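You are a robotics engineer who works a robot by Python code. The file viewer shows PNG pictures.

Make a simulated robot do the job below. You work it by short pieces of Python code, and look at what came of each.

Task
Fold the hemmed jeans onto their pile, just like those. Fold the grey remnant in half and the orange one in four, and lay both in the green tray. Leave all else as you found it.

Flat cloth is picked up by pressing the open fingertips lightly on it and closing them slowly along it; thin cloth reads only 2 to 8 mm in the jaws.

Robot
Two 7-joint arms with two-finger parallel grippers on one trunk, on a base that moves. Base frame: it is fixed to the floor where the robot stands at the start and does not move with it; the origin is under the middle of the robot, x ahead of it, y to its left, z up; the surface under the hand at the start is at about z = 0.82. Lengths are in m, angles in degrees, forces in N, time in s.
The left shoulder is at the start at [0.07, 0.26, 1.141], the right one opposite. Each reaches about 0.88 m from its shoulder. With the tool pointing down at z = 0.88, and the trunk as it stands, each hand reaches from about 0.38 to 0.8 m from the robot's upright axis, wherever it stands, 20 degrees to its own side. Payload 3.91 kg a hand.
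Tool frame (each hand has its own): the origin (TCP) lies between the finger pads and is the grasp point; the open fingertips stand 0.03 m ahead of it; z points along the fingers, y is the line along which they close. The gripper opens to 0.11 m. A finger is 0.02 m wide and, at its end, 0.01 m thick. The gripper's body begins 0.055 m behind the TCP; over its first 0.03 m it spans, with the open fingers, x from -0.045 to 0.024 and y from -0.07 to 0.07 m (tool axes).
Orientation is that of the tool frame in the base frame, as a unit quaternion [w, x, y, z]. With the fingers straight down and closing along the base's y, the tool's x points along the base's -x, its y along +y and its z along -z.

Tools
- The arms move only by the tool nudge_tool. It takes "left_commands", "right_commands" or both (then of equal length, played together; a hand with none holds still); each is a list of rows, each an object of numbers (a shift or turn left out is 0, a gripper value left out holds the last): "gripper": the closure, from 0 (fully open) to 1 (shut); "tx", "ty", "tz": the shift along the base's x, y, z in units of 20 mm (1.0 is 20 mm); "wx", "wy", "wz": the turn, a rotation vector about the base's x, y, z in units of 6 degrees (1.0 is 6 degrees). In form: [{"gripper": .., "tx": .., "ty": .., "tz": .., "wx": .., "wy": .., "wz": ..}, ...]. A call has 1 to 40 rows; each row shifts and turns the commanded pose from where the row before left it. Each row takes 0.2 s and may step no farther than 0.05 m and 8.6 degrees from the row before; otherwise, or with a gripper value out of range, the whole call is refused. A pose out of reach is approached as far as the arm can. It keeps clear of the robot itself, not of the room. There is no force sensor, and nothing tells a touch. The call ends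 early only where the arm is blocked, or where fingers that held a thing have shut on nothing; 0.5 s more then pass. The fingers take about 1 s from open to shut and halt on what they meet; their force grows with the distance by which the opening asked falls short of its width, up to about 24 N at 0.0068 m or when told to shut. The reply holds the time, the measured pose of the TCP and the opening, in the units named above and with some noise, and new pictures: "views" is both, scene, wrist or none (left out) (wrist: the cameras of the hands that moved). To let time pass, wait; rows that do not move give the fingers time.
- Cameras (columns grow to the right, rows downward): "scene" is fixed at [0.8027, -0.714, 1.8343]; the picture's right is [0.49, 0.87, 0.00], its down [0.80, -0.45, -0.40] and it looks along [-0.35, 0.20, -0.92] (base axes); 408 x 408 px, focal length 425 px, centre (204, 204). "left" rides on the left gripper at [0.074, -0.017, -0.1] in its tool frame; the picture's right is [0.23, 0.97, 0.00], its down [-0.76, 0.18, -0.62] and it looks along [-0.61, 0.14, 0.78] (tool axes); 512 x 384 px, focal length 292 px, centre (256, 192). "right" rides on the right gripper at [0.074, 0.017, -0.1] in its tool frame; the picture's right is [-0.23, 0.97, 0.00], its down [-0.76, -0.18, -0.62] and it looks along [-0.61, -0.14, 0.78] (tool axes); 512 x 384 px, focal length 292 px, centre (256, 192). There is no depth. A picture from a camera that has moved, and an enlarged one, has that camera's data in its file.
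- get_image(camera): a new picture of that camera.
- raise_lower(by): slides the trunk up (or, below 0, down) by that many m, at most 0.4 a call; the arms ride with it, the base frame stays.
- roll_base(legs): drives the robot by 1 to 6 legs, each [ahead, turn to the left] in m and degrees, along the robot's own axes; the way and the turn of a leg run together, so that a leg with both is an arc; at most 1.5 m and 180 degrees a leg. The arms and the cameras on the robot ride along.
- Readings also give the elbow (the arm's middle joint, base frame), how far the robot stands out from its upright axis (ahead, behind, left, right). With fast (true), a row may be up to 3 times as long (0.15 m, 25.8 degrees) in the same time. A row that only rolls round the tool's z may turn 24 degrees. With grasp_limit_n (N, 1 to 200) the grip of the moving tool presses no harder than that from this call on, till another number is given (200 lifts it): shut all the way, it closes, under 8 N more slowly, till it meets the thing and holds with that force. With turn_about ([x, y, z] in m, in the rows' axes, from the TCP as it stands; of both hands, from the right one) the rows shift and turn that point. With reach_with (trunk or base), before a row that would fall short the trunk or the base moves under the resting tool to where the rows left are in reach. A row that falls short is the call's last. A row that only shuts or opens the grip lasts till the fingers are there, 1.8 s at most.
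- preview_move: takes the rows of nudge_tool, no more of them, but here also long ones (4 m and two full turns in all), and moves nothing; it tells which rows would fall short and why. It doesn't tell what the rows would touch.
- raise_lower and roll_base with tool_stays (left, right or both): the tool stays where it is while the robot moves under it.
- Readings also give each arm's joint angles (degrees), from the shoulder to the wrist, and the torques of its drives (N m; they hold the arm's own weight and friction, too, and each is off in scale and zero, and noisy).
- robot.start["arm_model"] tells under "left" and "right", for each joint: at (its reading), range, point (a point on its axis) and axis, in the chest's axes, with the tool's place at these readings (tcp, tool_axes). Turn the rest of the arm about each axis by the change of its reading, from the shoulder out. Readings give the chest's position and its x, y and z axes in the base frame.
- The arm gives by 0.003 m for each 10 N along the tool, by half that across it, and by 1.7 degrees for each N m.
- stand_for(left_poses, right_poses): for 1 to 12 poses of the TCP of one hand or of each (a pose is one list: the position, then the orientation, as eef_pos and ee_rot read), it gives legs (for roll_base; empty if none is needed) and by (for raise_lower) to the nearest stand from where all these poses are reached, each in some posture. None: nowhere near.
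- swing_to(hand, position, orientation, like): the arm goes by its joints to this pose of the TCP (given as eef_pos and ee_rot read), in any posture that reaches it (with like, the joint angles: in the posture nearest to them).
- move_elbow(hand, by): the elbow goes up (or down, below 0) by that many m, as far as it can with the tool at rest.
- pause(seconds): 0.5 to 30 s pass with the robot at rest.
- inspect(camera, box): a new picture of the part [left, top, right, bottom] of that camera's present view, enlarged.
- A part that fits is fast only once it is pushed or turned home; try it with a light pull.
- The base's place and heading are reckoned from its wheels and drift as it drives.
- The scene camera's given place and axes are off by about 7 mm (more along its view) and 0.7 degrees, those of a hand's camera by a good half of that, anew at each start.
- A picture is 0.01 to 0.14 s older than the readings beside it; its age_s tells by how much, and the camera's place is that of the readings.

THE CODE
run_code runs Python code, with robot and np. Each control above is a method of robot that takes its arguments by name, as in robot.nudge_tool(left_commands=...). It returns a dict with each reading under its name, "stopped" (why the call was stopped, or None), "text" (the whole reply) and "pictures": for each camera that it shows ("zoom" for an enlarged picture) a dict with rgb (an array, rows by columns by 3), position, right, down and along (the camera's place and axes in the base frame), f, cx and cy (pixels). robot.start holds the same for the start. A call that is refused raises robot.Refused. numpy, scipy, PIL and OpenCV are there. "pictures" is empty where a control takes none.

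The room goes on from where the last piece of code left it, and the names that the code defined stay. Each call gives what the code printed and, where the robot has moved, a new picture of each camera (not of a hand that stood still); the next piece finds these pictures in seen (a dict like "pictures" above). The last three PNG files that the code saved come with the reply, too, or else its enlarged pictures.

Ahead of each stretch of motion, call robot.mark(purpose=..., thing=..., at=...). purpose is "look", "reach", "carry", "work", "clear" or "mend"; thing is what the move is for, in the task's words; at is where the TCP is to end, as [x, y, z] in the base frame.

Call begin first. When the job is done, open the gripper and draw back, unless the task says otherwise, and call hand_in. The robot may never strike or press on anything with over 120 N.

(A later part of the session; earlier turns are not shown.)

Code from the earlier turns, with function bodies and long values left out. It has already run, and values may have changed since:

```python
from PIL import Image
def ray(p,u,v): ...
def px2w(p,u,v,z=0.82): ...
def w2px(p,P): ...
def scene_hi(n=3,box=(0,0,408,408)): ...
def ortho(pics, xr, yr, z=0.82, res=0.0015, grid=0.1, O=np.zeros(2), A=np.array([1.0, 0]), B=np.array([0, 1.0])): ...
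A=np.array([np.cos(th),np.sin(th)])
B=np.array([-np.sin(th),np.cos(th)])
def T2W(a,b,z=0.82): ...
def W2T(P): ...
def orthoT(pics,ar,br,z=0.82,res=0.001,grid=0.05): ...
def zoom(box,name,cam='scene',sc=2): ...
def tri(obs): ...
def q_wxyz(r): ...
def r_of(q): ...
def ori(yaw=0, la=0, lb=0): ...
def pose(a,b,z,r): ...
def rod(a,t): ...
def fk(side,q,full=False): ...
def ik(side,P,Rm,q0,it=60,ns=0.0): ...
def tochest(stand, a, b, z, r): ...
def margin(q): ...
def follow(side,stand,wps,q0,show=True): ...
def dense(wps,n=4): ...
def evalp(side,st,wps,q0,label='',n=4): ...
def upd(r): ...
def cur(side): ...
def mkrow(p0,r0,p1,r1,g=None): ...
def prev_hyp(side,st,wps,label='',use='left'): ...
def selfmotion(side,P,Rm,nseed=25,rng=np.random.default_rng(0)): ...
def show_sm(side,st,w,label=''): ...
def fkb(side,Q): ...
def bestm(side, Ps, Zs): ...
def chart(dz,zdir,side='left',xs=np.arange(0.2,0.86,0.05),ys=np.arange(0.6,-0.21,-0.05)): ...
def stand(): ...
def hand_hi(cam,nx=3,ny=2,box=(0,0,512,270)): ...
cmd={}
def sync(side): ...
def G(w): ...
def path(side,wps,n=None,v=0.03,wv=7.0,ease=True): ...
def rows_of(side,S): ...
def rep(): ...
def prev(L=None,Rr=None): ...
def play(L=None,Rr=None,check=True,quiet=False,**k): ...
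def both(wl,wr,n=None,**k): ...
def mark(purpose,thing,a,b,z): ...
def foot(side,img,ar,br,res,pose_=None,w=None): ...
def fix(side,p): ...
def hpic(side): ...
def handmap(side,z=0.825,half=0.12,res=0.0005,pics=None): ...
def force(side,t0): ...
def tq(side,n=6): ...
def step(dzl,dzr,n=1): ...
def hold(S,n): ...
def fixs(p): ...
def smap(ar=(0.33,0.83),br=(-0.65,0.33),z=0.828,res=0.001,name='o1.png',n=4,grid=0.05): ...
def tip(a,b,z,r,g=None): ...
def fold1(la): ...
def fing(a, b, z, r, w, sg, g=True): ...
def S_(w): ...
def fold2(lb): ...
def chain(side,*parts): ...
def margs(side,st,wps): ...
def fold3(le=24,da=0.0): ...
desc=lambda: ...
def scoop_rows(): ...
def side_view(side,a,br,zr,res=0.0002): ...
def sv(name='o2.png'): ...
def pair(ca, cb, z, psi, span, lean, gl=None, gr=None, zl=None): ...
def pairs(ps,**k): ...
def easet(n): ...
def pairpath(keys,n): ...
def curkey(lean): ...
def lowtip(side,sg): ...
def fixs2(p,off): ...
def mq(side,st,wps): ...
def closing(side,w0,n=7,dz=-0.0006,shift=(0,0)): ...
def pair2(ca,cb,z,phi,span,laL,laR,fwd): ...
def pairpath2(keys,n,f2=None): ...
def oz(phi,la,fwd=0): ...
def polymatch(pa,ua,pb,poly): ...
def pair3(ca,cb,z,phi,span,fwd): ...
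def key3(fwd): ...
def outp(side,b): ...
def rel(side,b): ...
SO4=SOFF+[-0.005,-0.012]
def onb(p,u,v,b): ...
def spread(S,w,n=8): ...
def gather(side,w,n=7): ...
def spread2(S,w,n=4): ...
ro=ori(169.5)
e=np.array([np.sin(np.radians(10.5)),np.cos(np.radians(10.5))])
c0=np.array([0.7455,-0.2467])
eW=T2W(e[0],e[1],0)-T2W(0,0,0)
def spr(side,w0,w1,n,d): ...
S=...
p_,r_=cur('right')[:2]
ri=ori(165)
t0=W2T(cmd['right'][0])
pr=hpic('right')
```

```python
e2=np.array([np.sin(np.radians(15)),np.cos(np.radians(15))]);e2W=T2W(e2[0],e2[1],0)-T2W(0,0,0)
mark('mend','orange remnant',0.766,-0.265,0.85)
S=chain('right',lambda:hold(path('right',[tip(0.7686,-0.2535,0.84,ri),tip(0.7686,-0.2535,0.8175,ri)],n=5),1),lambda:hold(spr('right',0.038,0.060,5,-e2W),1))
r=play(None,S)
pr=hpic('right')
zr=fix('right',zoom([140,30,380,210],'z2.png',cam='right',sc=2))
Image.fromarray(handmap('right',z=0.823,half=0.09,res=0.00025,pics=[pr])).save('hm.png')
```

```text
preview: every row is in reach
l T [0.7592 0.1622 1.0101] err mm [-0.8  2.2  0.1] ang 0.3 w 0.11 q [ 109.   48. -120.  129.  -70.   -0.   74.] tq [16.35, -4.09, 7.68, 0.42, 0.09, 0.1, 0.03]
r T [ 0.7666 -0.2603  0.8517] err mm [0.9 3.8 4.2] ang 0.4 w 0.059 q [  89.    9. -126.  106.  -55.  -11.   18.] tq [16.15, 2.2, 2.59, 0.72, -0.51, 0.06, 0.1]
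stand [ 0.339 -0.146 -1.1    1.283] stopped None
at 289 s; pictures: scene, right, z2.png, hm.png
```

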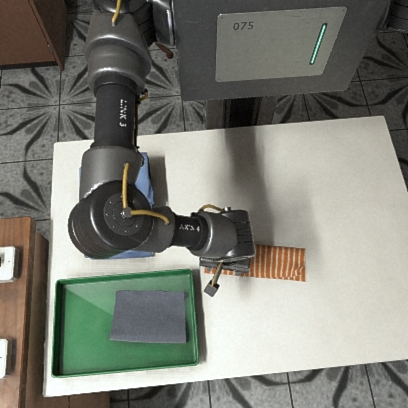

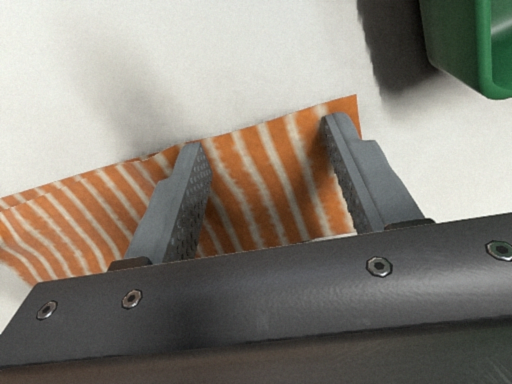

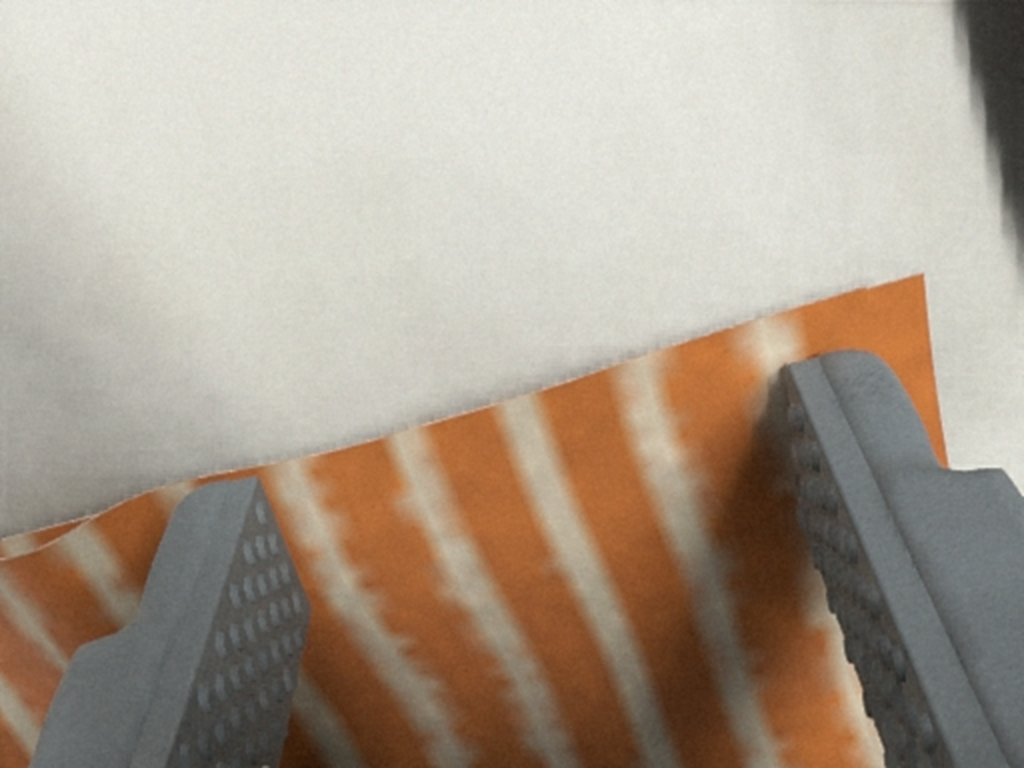

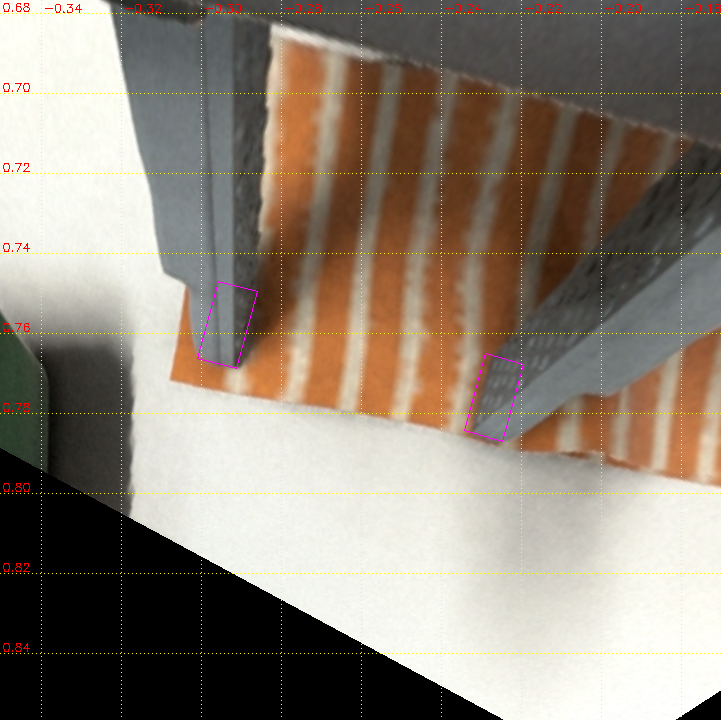

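```python
ro=ori(168);e=np.array([np.sin(np.radians(12)),np.cos(np.radians(12))]);eW=T2W(e[0],e[1],0)-T2W(0,0,0)
t0=W2T(cmd['right'][0])
c1=np.array([0.7335,-0.300])+0.016*e+[-0.0005,-0.002]
mark('reach','orange remnant',c1[0],c1[1],0.875)
r=play(None,path('right',[tip(t0[0],t0[1],0.84,ri),tip(0.75,-0.277,0.855,ro,G(0.04)),tip(c1[0],c1[1],0.845,ro,G(0.03))],n=7))
pr=hpic('right')
zr=fix('right',zoom([140,20,380,200],'z2.png',cam='right',sc=2))
Image.fromarray(handmap('right',z=0.823,half=0.07,res=0.0002,pics=[pr])).save('hm.png')
zs=fixs2(zoom([195,215,315,310],'z3.png',sc=2),SO4)
```

```text
preview: every row is in reach
l T [0.7597 0.1613 1.0103] err mm [-0.3  1.3  0.3] ang 0.2 w 0.11 q [ 109.   48. -120.  129.  -70.   -0.   74.] tq [15.86, -4.0, 7.97, 0.4, 0.09, 0.11, 0.02]
r T [ 0.7377 -0.2847  0.8756] err mm [1.4 1.6 0.6] ang 0.2 w 0.0296 q [  91.   13. -126.  116.  -56.  -14.   19.] tq [18.55, 1.39, 5.77, 1.36, 0.09, -0.05, 0.18]
stand [ 0.339 -0.146 -1.1    1.283] stopped None
at 291 s; pictures: scene, right, z2.png, hm.png, z3.png
```

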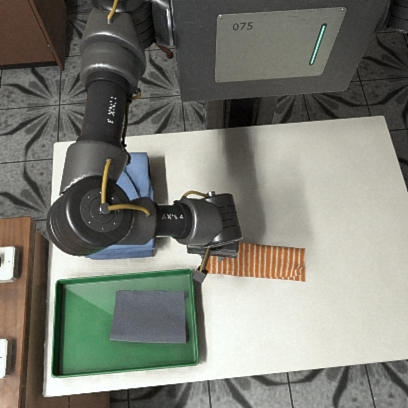

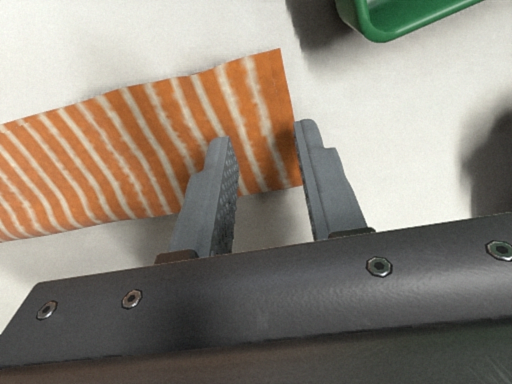

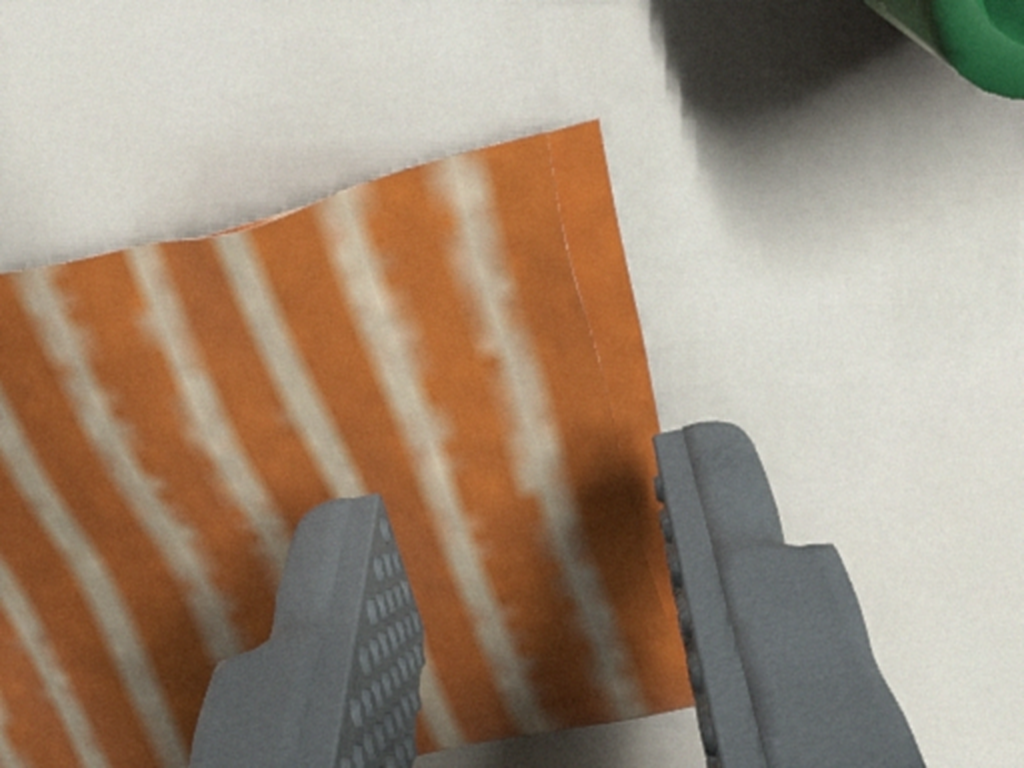

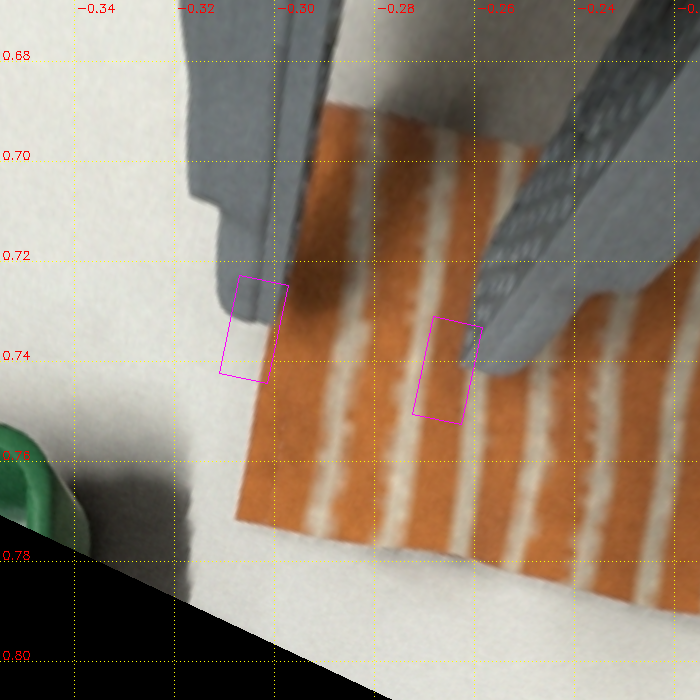

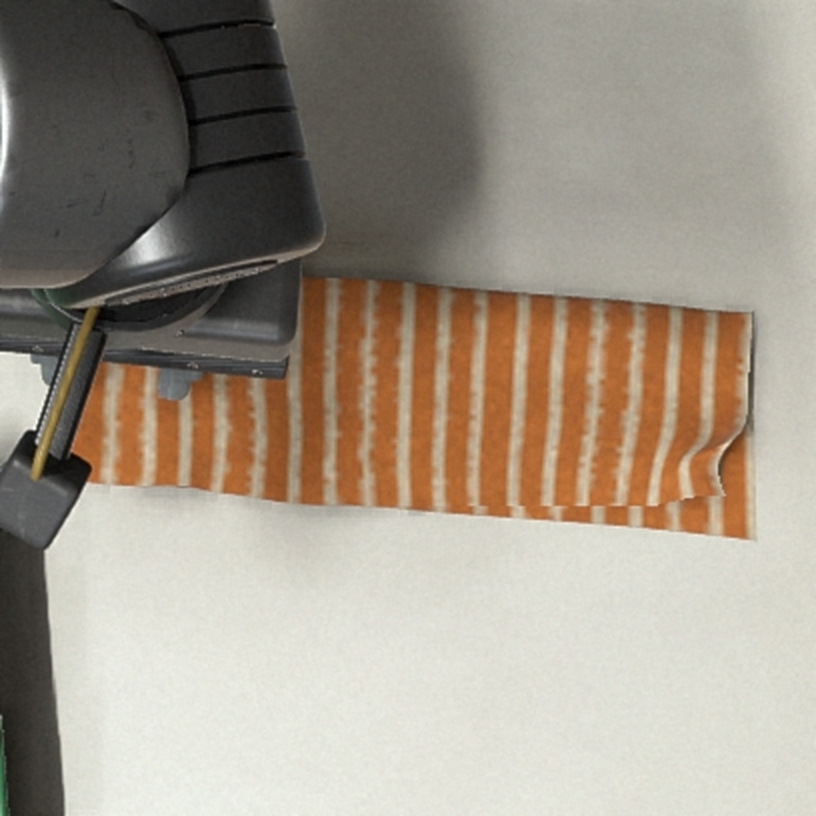

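```python
for uv,z in [((756,540),.822),((752,311),.828),((722,496),.825),((718,465),.833),((745,430),.826)]:
    print(uv,np.round(W2T(px2w(zs,uv[0]/2,uv[1]/2,z)),4))
c2=c1+[-0.002,0.0005];rp=ori(168,0,0.5)
S=chain('right',lambda:hold(path('right',[tip(c2[0],c2[1],0.8178,rp,G(0.03))],n=4),1),lambda:hold(spr('right',0.03,0.0,8,-eW),2))
rl=ori(259)
L=path('left',[tip(0.78,0.05,0.92,ori(262),G(0.06)),tip(0.787,-0.068,0.855,rl,G(0.024))],n=len(S))
mark('reach','orange remnant',c2[0]+0.003,c2[1]+0.014,0.85)
r=play(L,S)
pr=hpic('right');pl=hpic('left')
zr=fix('right',zoom([140,20,380,200],'z2.png',cam='right',sc=2))
zl=fix('left',zoom([140,20,380,200],'z1.png',cam='left',sc=2))
Image.fromarray(handmap('left',z=0.825,half=0.07,res=0.0002,pics=[pl])).save('hm.png')
```

```text
(756, 540) [ 0.8137 -0.0676  0.822 ]
(752, 311) [ 0.7318 -0.0549  0.828 ]
(722, 496) [ 0.7976 -0.0775  0.825 ]
(718, 465) [ 0.7883 -0.0789  0.833 ]
(745, 430) [ 0.7749 -0.0651  0.826 ]
preview: every row is in reach
l T [ 0.7868 -0.067   0.886 ] err mm [-0.2  1.   1. ] ang 0.3 w 0.0255 q [  87.   10. -117.  102.  -64.   -9.   82.] tq [19.61, -1.73, 8.37, 1.27, 0.03, 0.05, 0.08]
r T [ 0.7376 -0.2715  0.8516] err mm [0.3 0.9 3.8] ang 0.2 w 0.0083 q [  85.   12. -125.  110.  -56.  -16.   16.] tq [15.63, -0.14, 4.74, 0.56, 0.71, -0.18, 0.11]
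stand [ 0.339 -0.146 -1.1    1.294] stopped None
at 294 s; pictures: scene, right, left, z2.png, z1.png, hm.png
```

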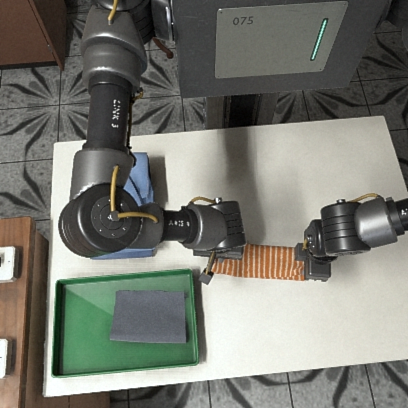

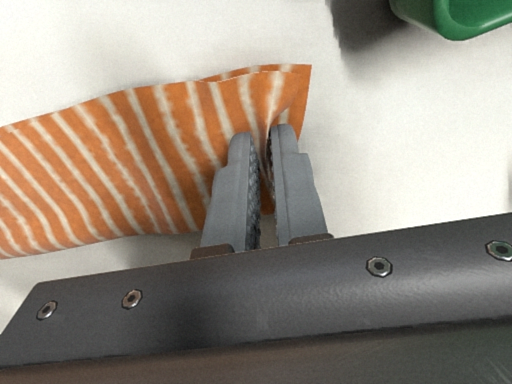

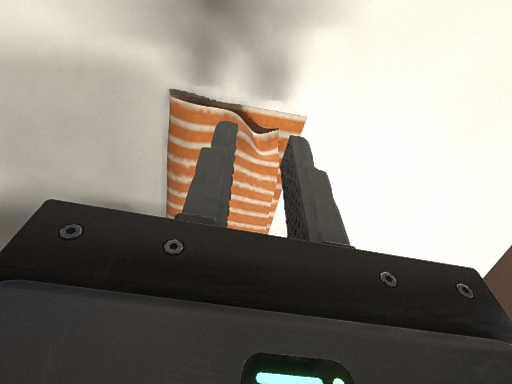

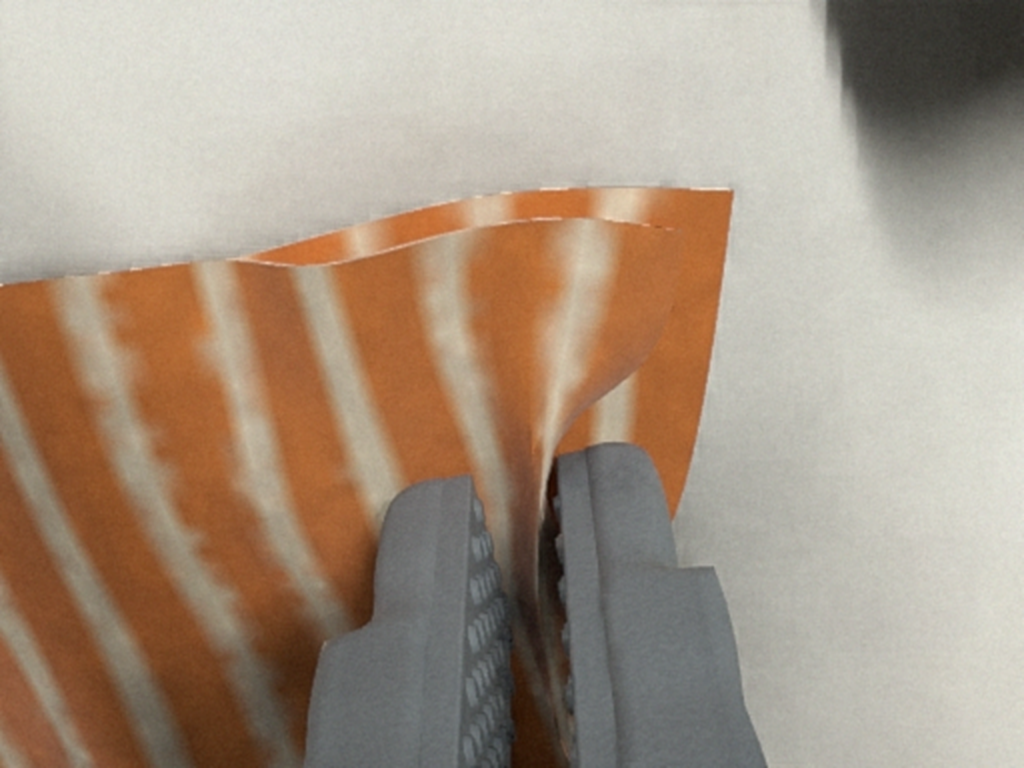

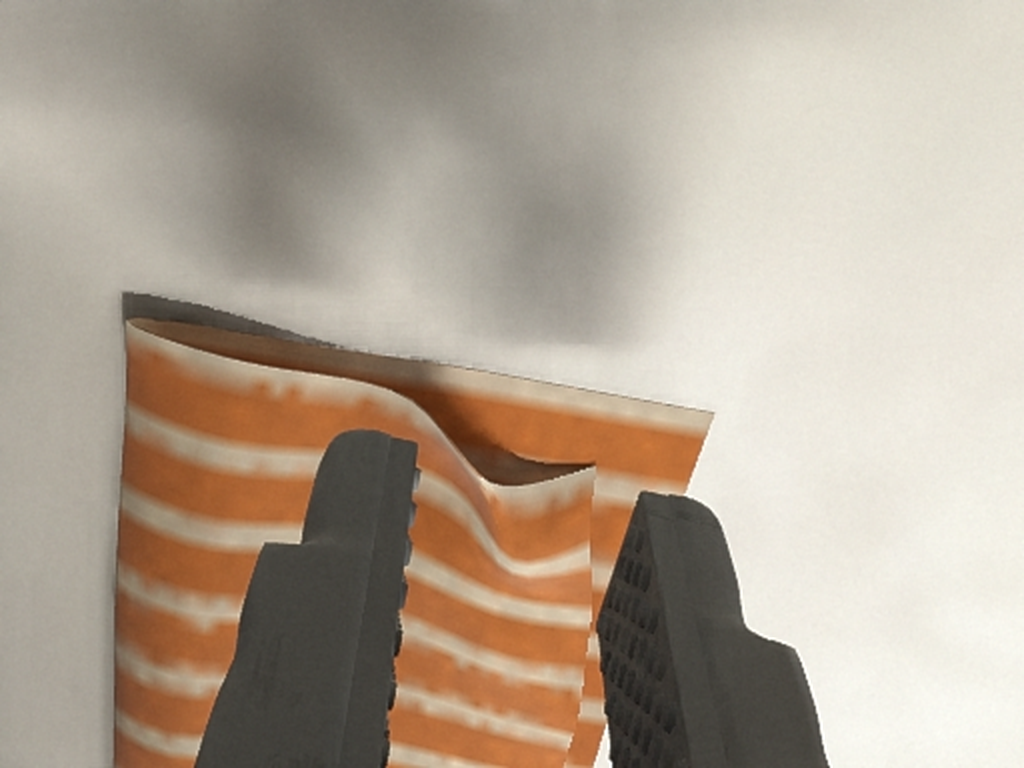

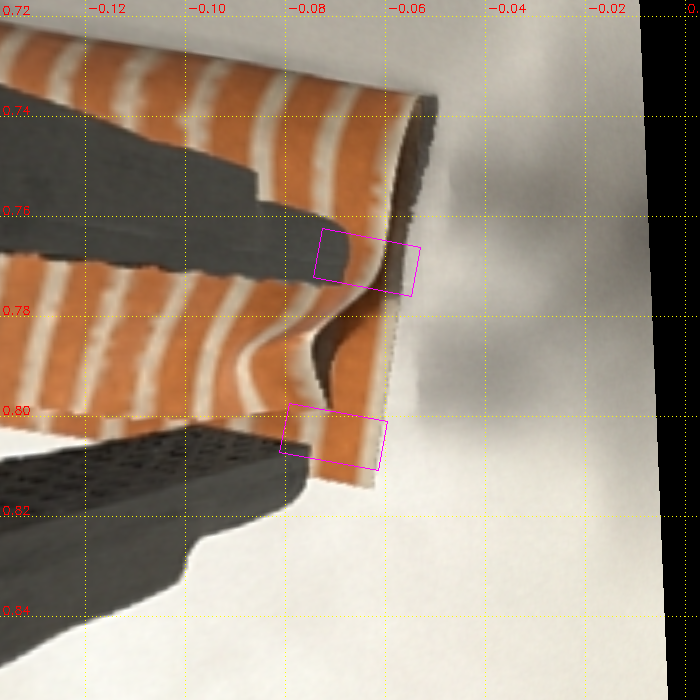

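```python
zr=fix('right',zoom([220,100,340,250],'z2.png',cam='right',sc=2))
Image.fromarray(handmap('right',z=0.823,half=0.07,res=0.0002,pics=[pr])).save('hm.png')
zs=fixs2(zoom([190,225,250,285],'z3.png',sc=2),SO4)
```

```text
at 294 s; pictures: z2.png, hm.png, z3.png
```

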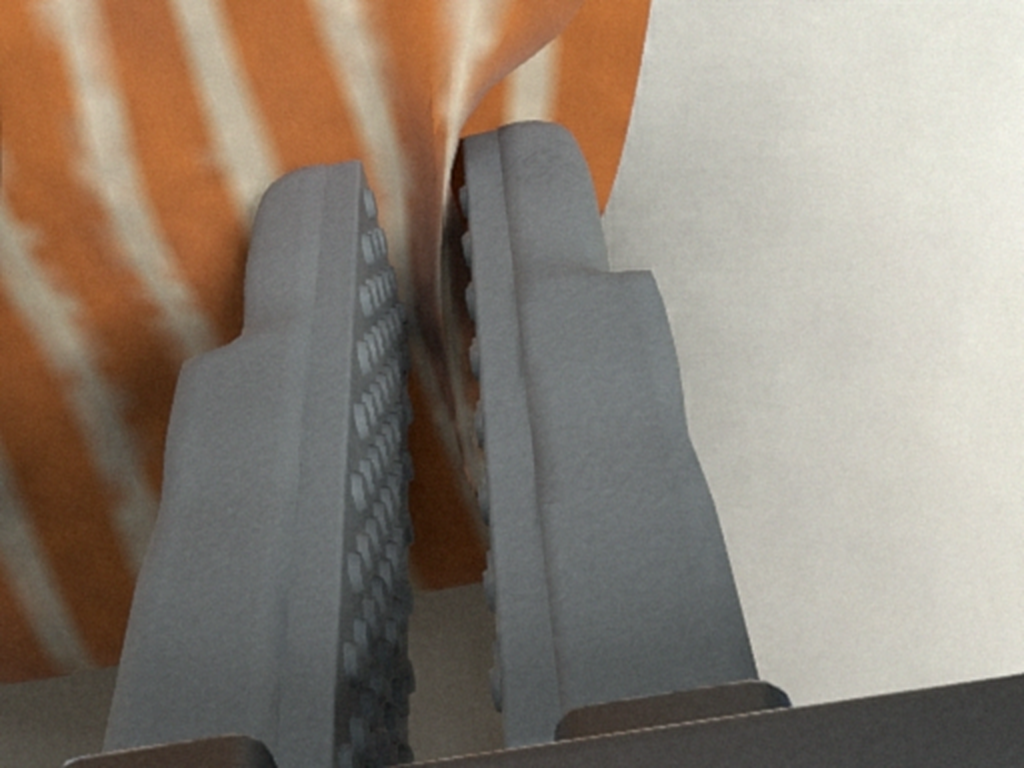

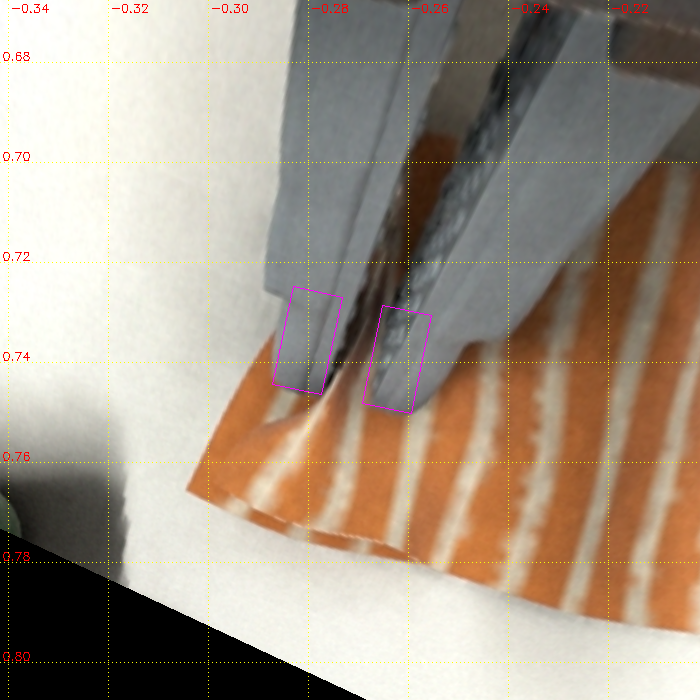

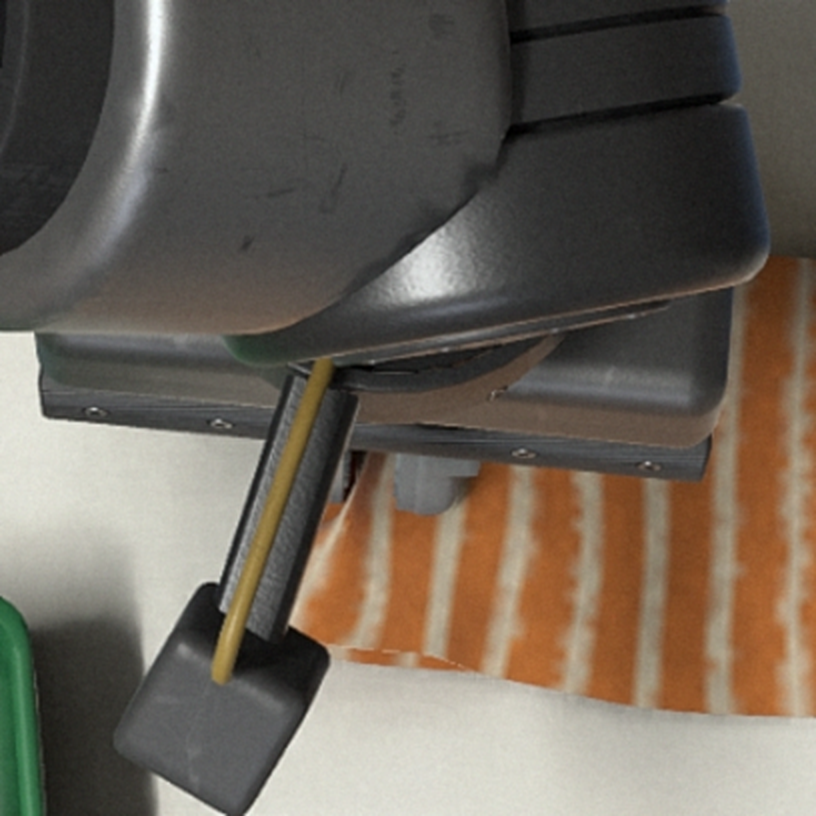

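```python
n1=np.array([np.cos(np.radians(11)),-np.sin(np.radians(11))]);nW=T2W(n1[0],n1[1],0)-T2W(0,0,0)
cl=np.array([0.7808,-0.0785])
L=chain('left',lambda:hold(path('left',[tip(cl[0],cl[1],0.84,rl,G(0.018)),tip(cl[0]+0.001,cl[1],0.8182,rl,G(0.018))],n=6),1),lambda:hold(spr('left',0.018,0.034,4,nW),1))
p_,r_,g_=cmd['right']
S=hold([(p_+[0,0,0.0028*(k+1)/4],r_,1.0) for k in range(4)],len(L)-4)
mark('work','orange remnant',cl[0]+0.009,cl[1]-0.002,0.85)
r=play(L,S)
pr=hpic('right');pl=hpic('left')
zr=fix('right',zoom([170,40,370,190],'z2.png',cam='right',sc=2))
zl=fix('left',zoom([140,40,380,220],'z1.png',cam='left',sc=2))
```

```text
preview: every row is in reach
l T [ 0.7888 -0.0788  0.8519] err mm [-0.9  1.3  3.7] ang 0.1 w 0.0333 q [  84.    7. -119.   97.  -61.  -10.   79.] tq [18.32, -1.56, 6.5, -0.02, 0.3, -0.25, 0.07]
r T [ 0.7371 -0.2713  0.8526] err mm [-0.1  1.1  2. ] ang 0.2 w 0.0078 q [  86.   12. -125.  111.  -57.  -16.   16.] tq [17.79, 0.46, 5.46, 1.57, 0.18, 0.14, 0.13]
stand [ 0.339 -0.146 -1.1    1.292] stopped None
at 297 s; pictures: scene, left, z2.png, z1.png
```

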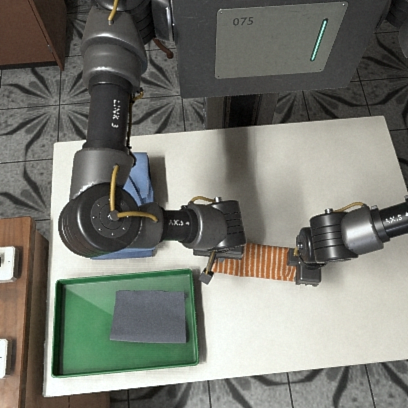

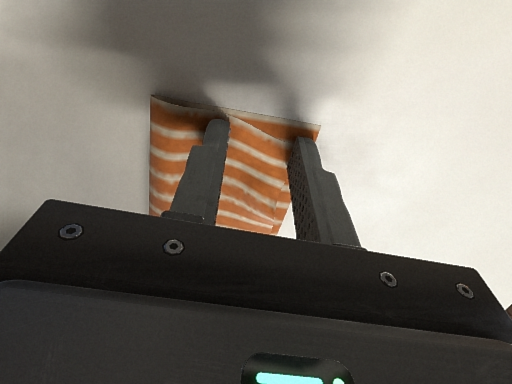

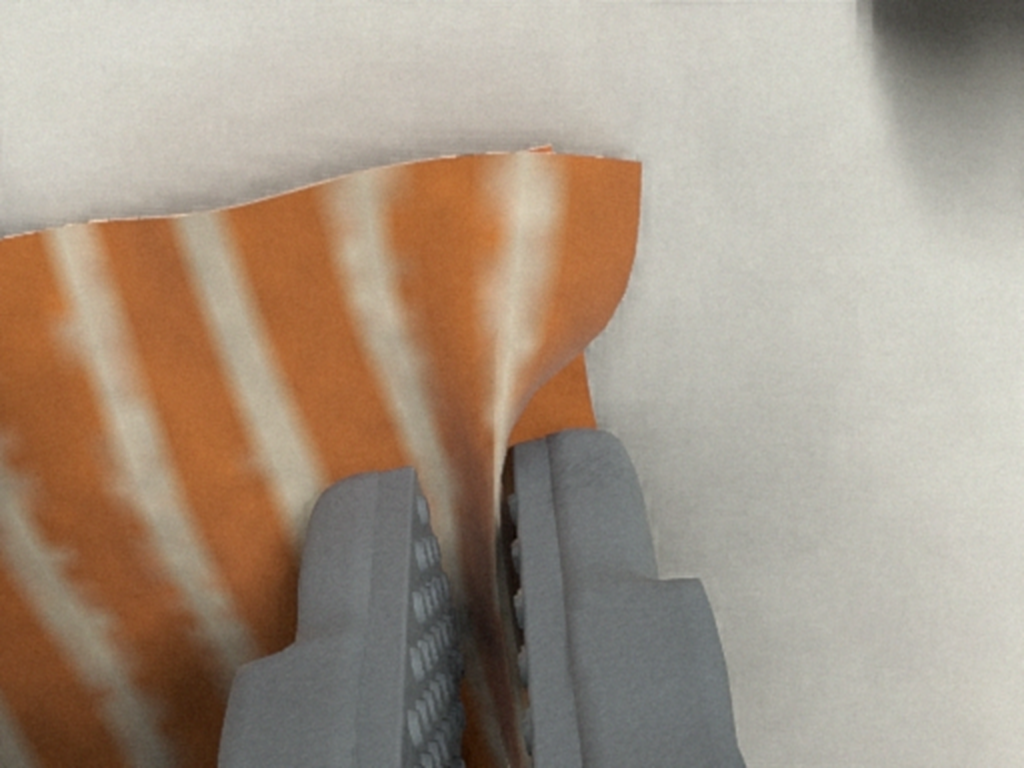

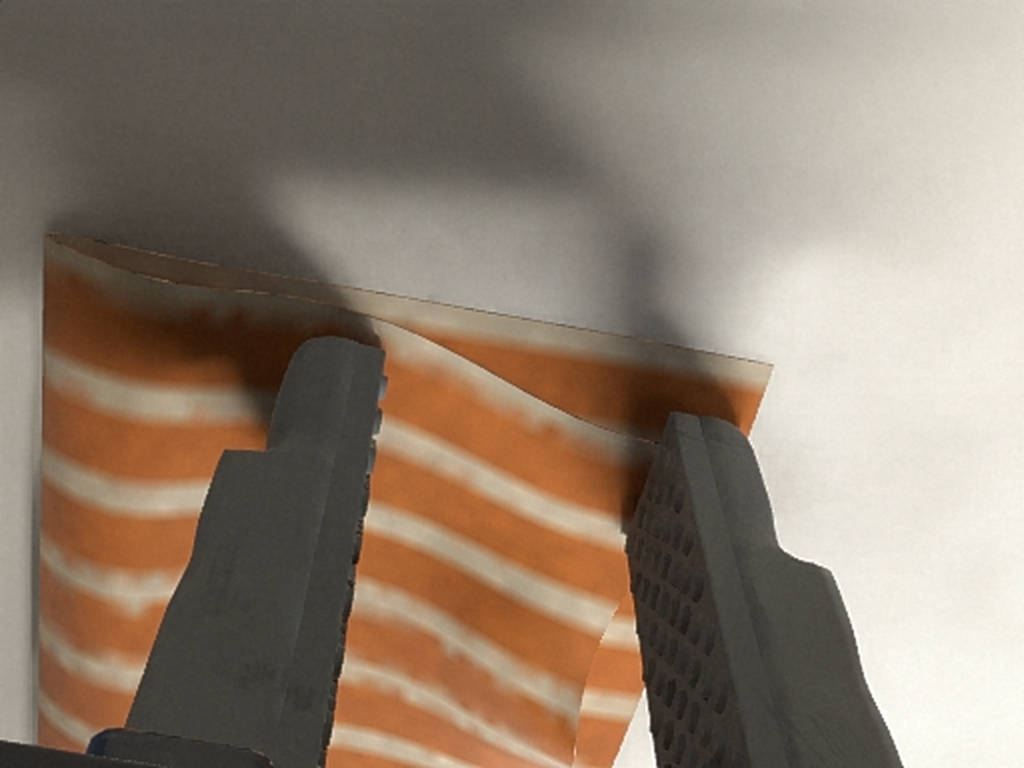

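```python
zs=fixs2(zoom([200,215,320,305],'z3.png',sc=3),SO4)
Image.fromarray(pr['rgb']).resize((1024,768),Image.LANCZOS).save('hr.png')
Image.fromarray(handmap('right',z=0.823,half=0.12,res=0.0003,pics=[pr])).save('hm.png')
```

```text
at 297 s; pictures: z3.png, hr.png, hm.png
```

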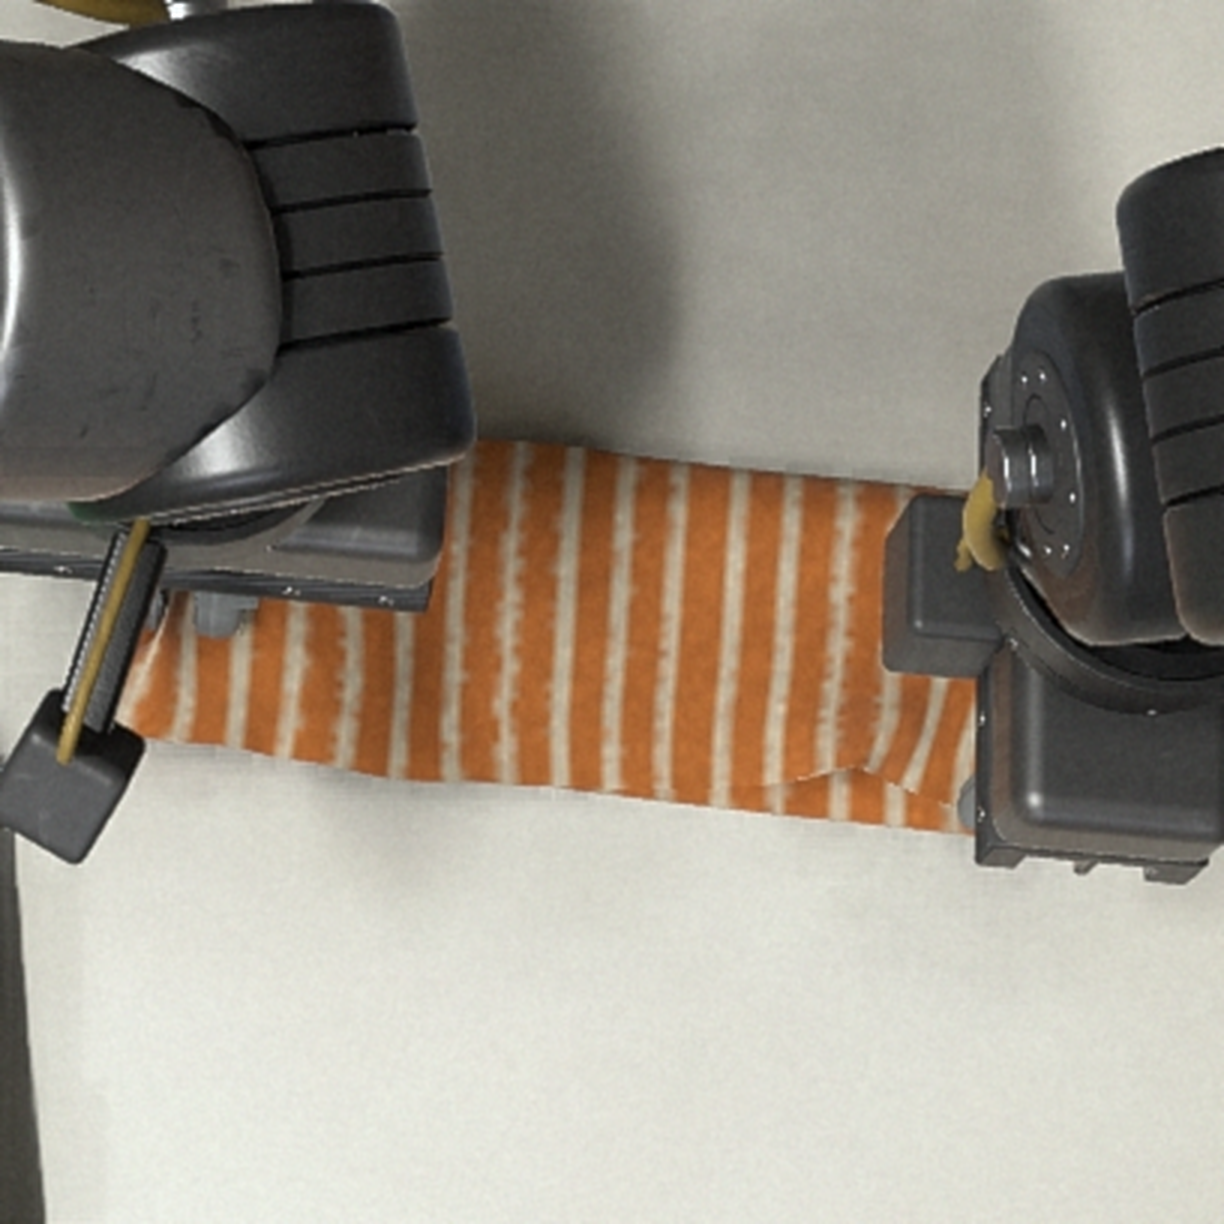

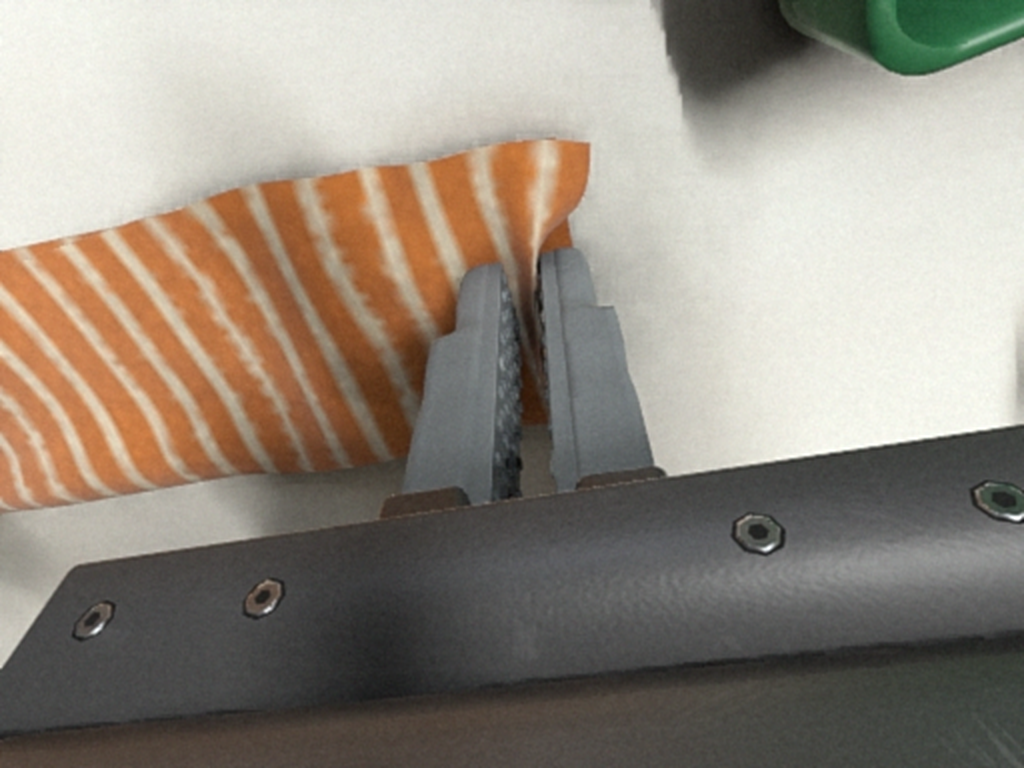

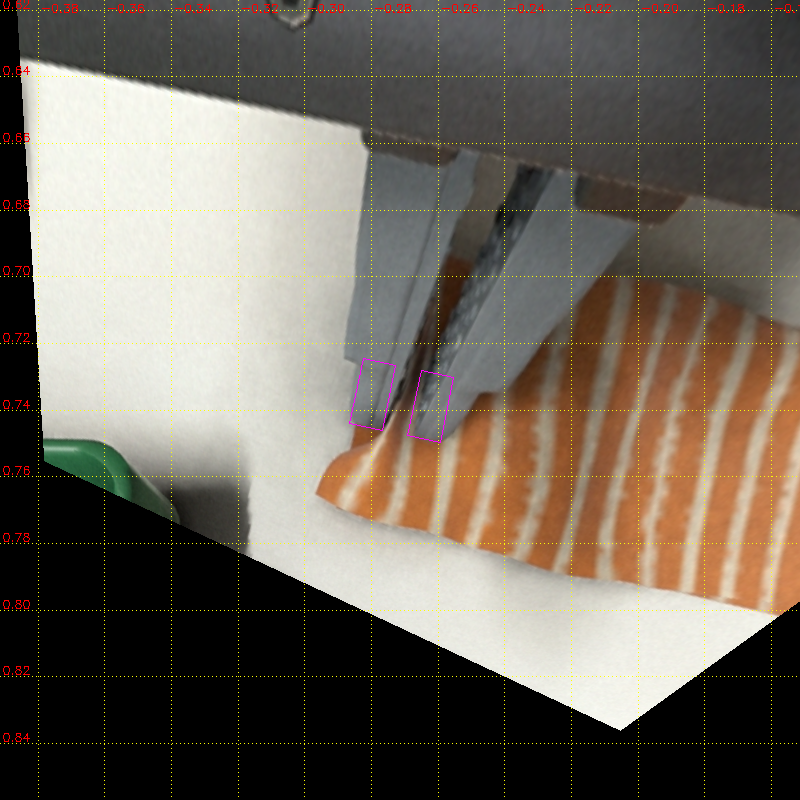

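```python
t0=W2T(cmd['right'][0]+cmd['right'][1].apply([0,0,.03]))
S=chain('right',lambda:path('right',[tip(t0[0],t0[1],0.8188,ori(168,0,1.0))],n=2),lambda:hold(spr('right',0.008,0.03,5,-eW),2))
mark('mend','orange remnant',t0[0]-0.002,t0[1]-0.011,0.85)
r=play(None,S)
pr=hpic('right')
zr=fix('right',zoom([120,30,380,225],'z2.png',cam='right',sc=2))
```

```text
preview: every row is in reach
l T [ 0.7888 -0.0788  0.8519] err mm [-0.9  1.3  3.7] ang 0.3 w 0.0333 q [  84.    7. -119.   97.  -61.  -10.   79.] tq [17.94, -1.33, 6.34, 0.0, 0.16, -0.33, -0.01]
r T [ 0.7352 -0.2813  0.8515] err mm [0.2 2.2 2.7] ang 0.3 w 0.0299 q [  86.   14. -125.  112.  -56.  -17.   16.] tq [17.51, 2.02, 4.01, 0.77, -0.3, 0.07, 0.07]
stand [ 0.339 -0.146 -1.1    1.292] stopped None
at 299 s; pictures: scene, right, z2.png
```

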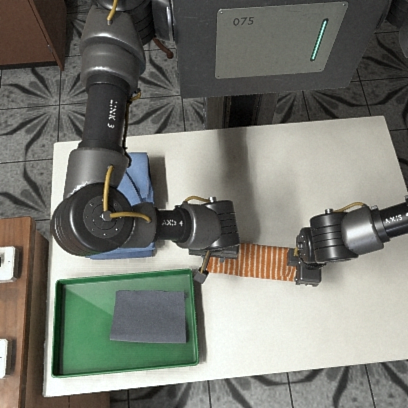

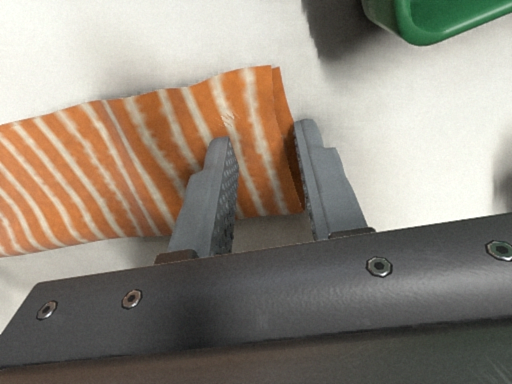

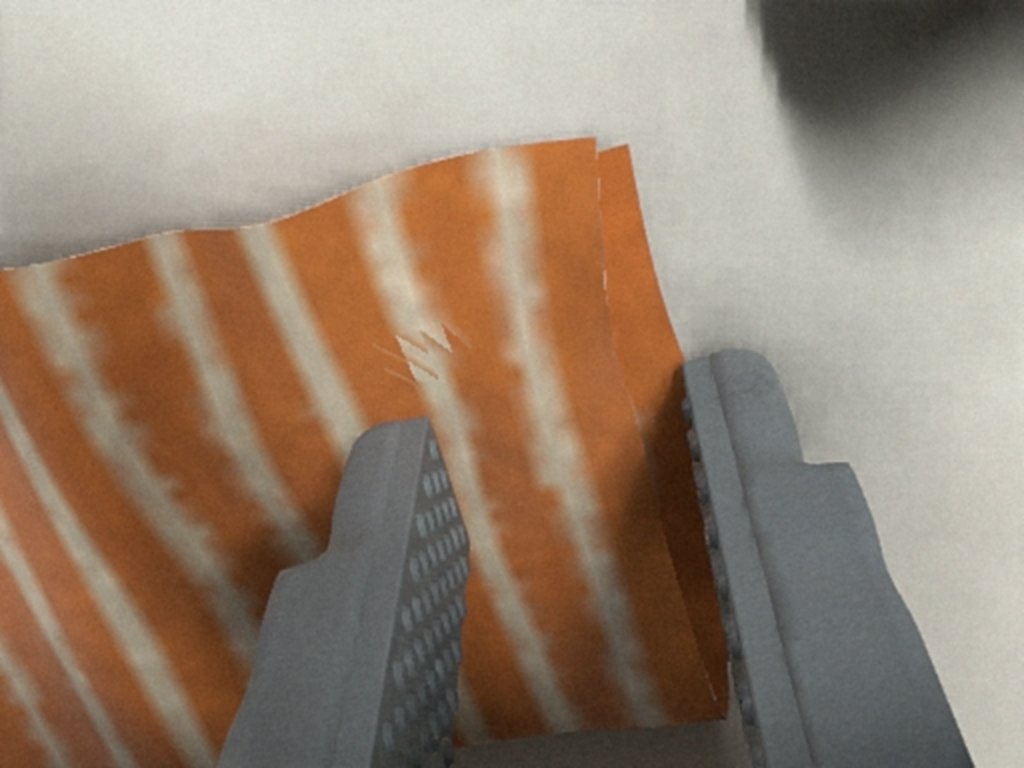

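```python
tl=W2T(cmd['left'][0]);t0=W2T(cmd['right'][0])
L=path('left',[(tl[0],tl[1],0.885,None,G(0.035)),(0.785,0.02,0.95,None,G(0.06)),(0.76,0.16,1.01,ori(265),0.0)],n=13)
S=path('right',[(t0[0],t0[1],0.885,ro,G(0.03)),tip(0.73,-0.24,0.875,ro,G(0.055)),tip(0.72,-0.175,0.862,ro,G(0.08))],n=13)
mark('reach','orange remnant',0.72,-0.175,0.892)
r=play(L,S)
pr=hpic('right');Image.fromarray(pr['rgb']).resize((1024,768),Image.LANCZOS).save('hr.png')
Image.fromarray(handmap('right',z=0.823,half=0.15,res=0.0003,pics=[pr])).save('hm.png')
zs=fixs2(zoom([195,215,315,310],'z3.png',sc=2),SO4)
```

```text
preview: every row is in reach
l T [0.7601 0.161  1.0107] err mm [0.1 1.  0.7] ang 0.2 w 0.11 q [ 107.   48. -119.  128.  -71.   -1.   73.] tq [15.94, -3.83, 7.72, 0.31, -0.06, 0.08, 0.11]
r T [ 0.7207 -0.1737  0.8926] err mm [0.7 1.3 0.6] ang 0.2 w 0.0785 q [  89.   -3. -119.  108.  -63.  -10.   30.] tq [18.07, 0.08, 6.57, 0.18, 0.19, -0.06, 0.11]
stand [ 0.339 -0.146 -1.1    1.291] stopped None
at 302 s; pictures: scene, right, left, hr.png, hm.png, z3.png
```

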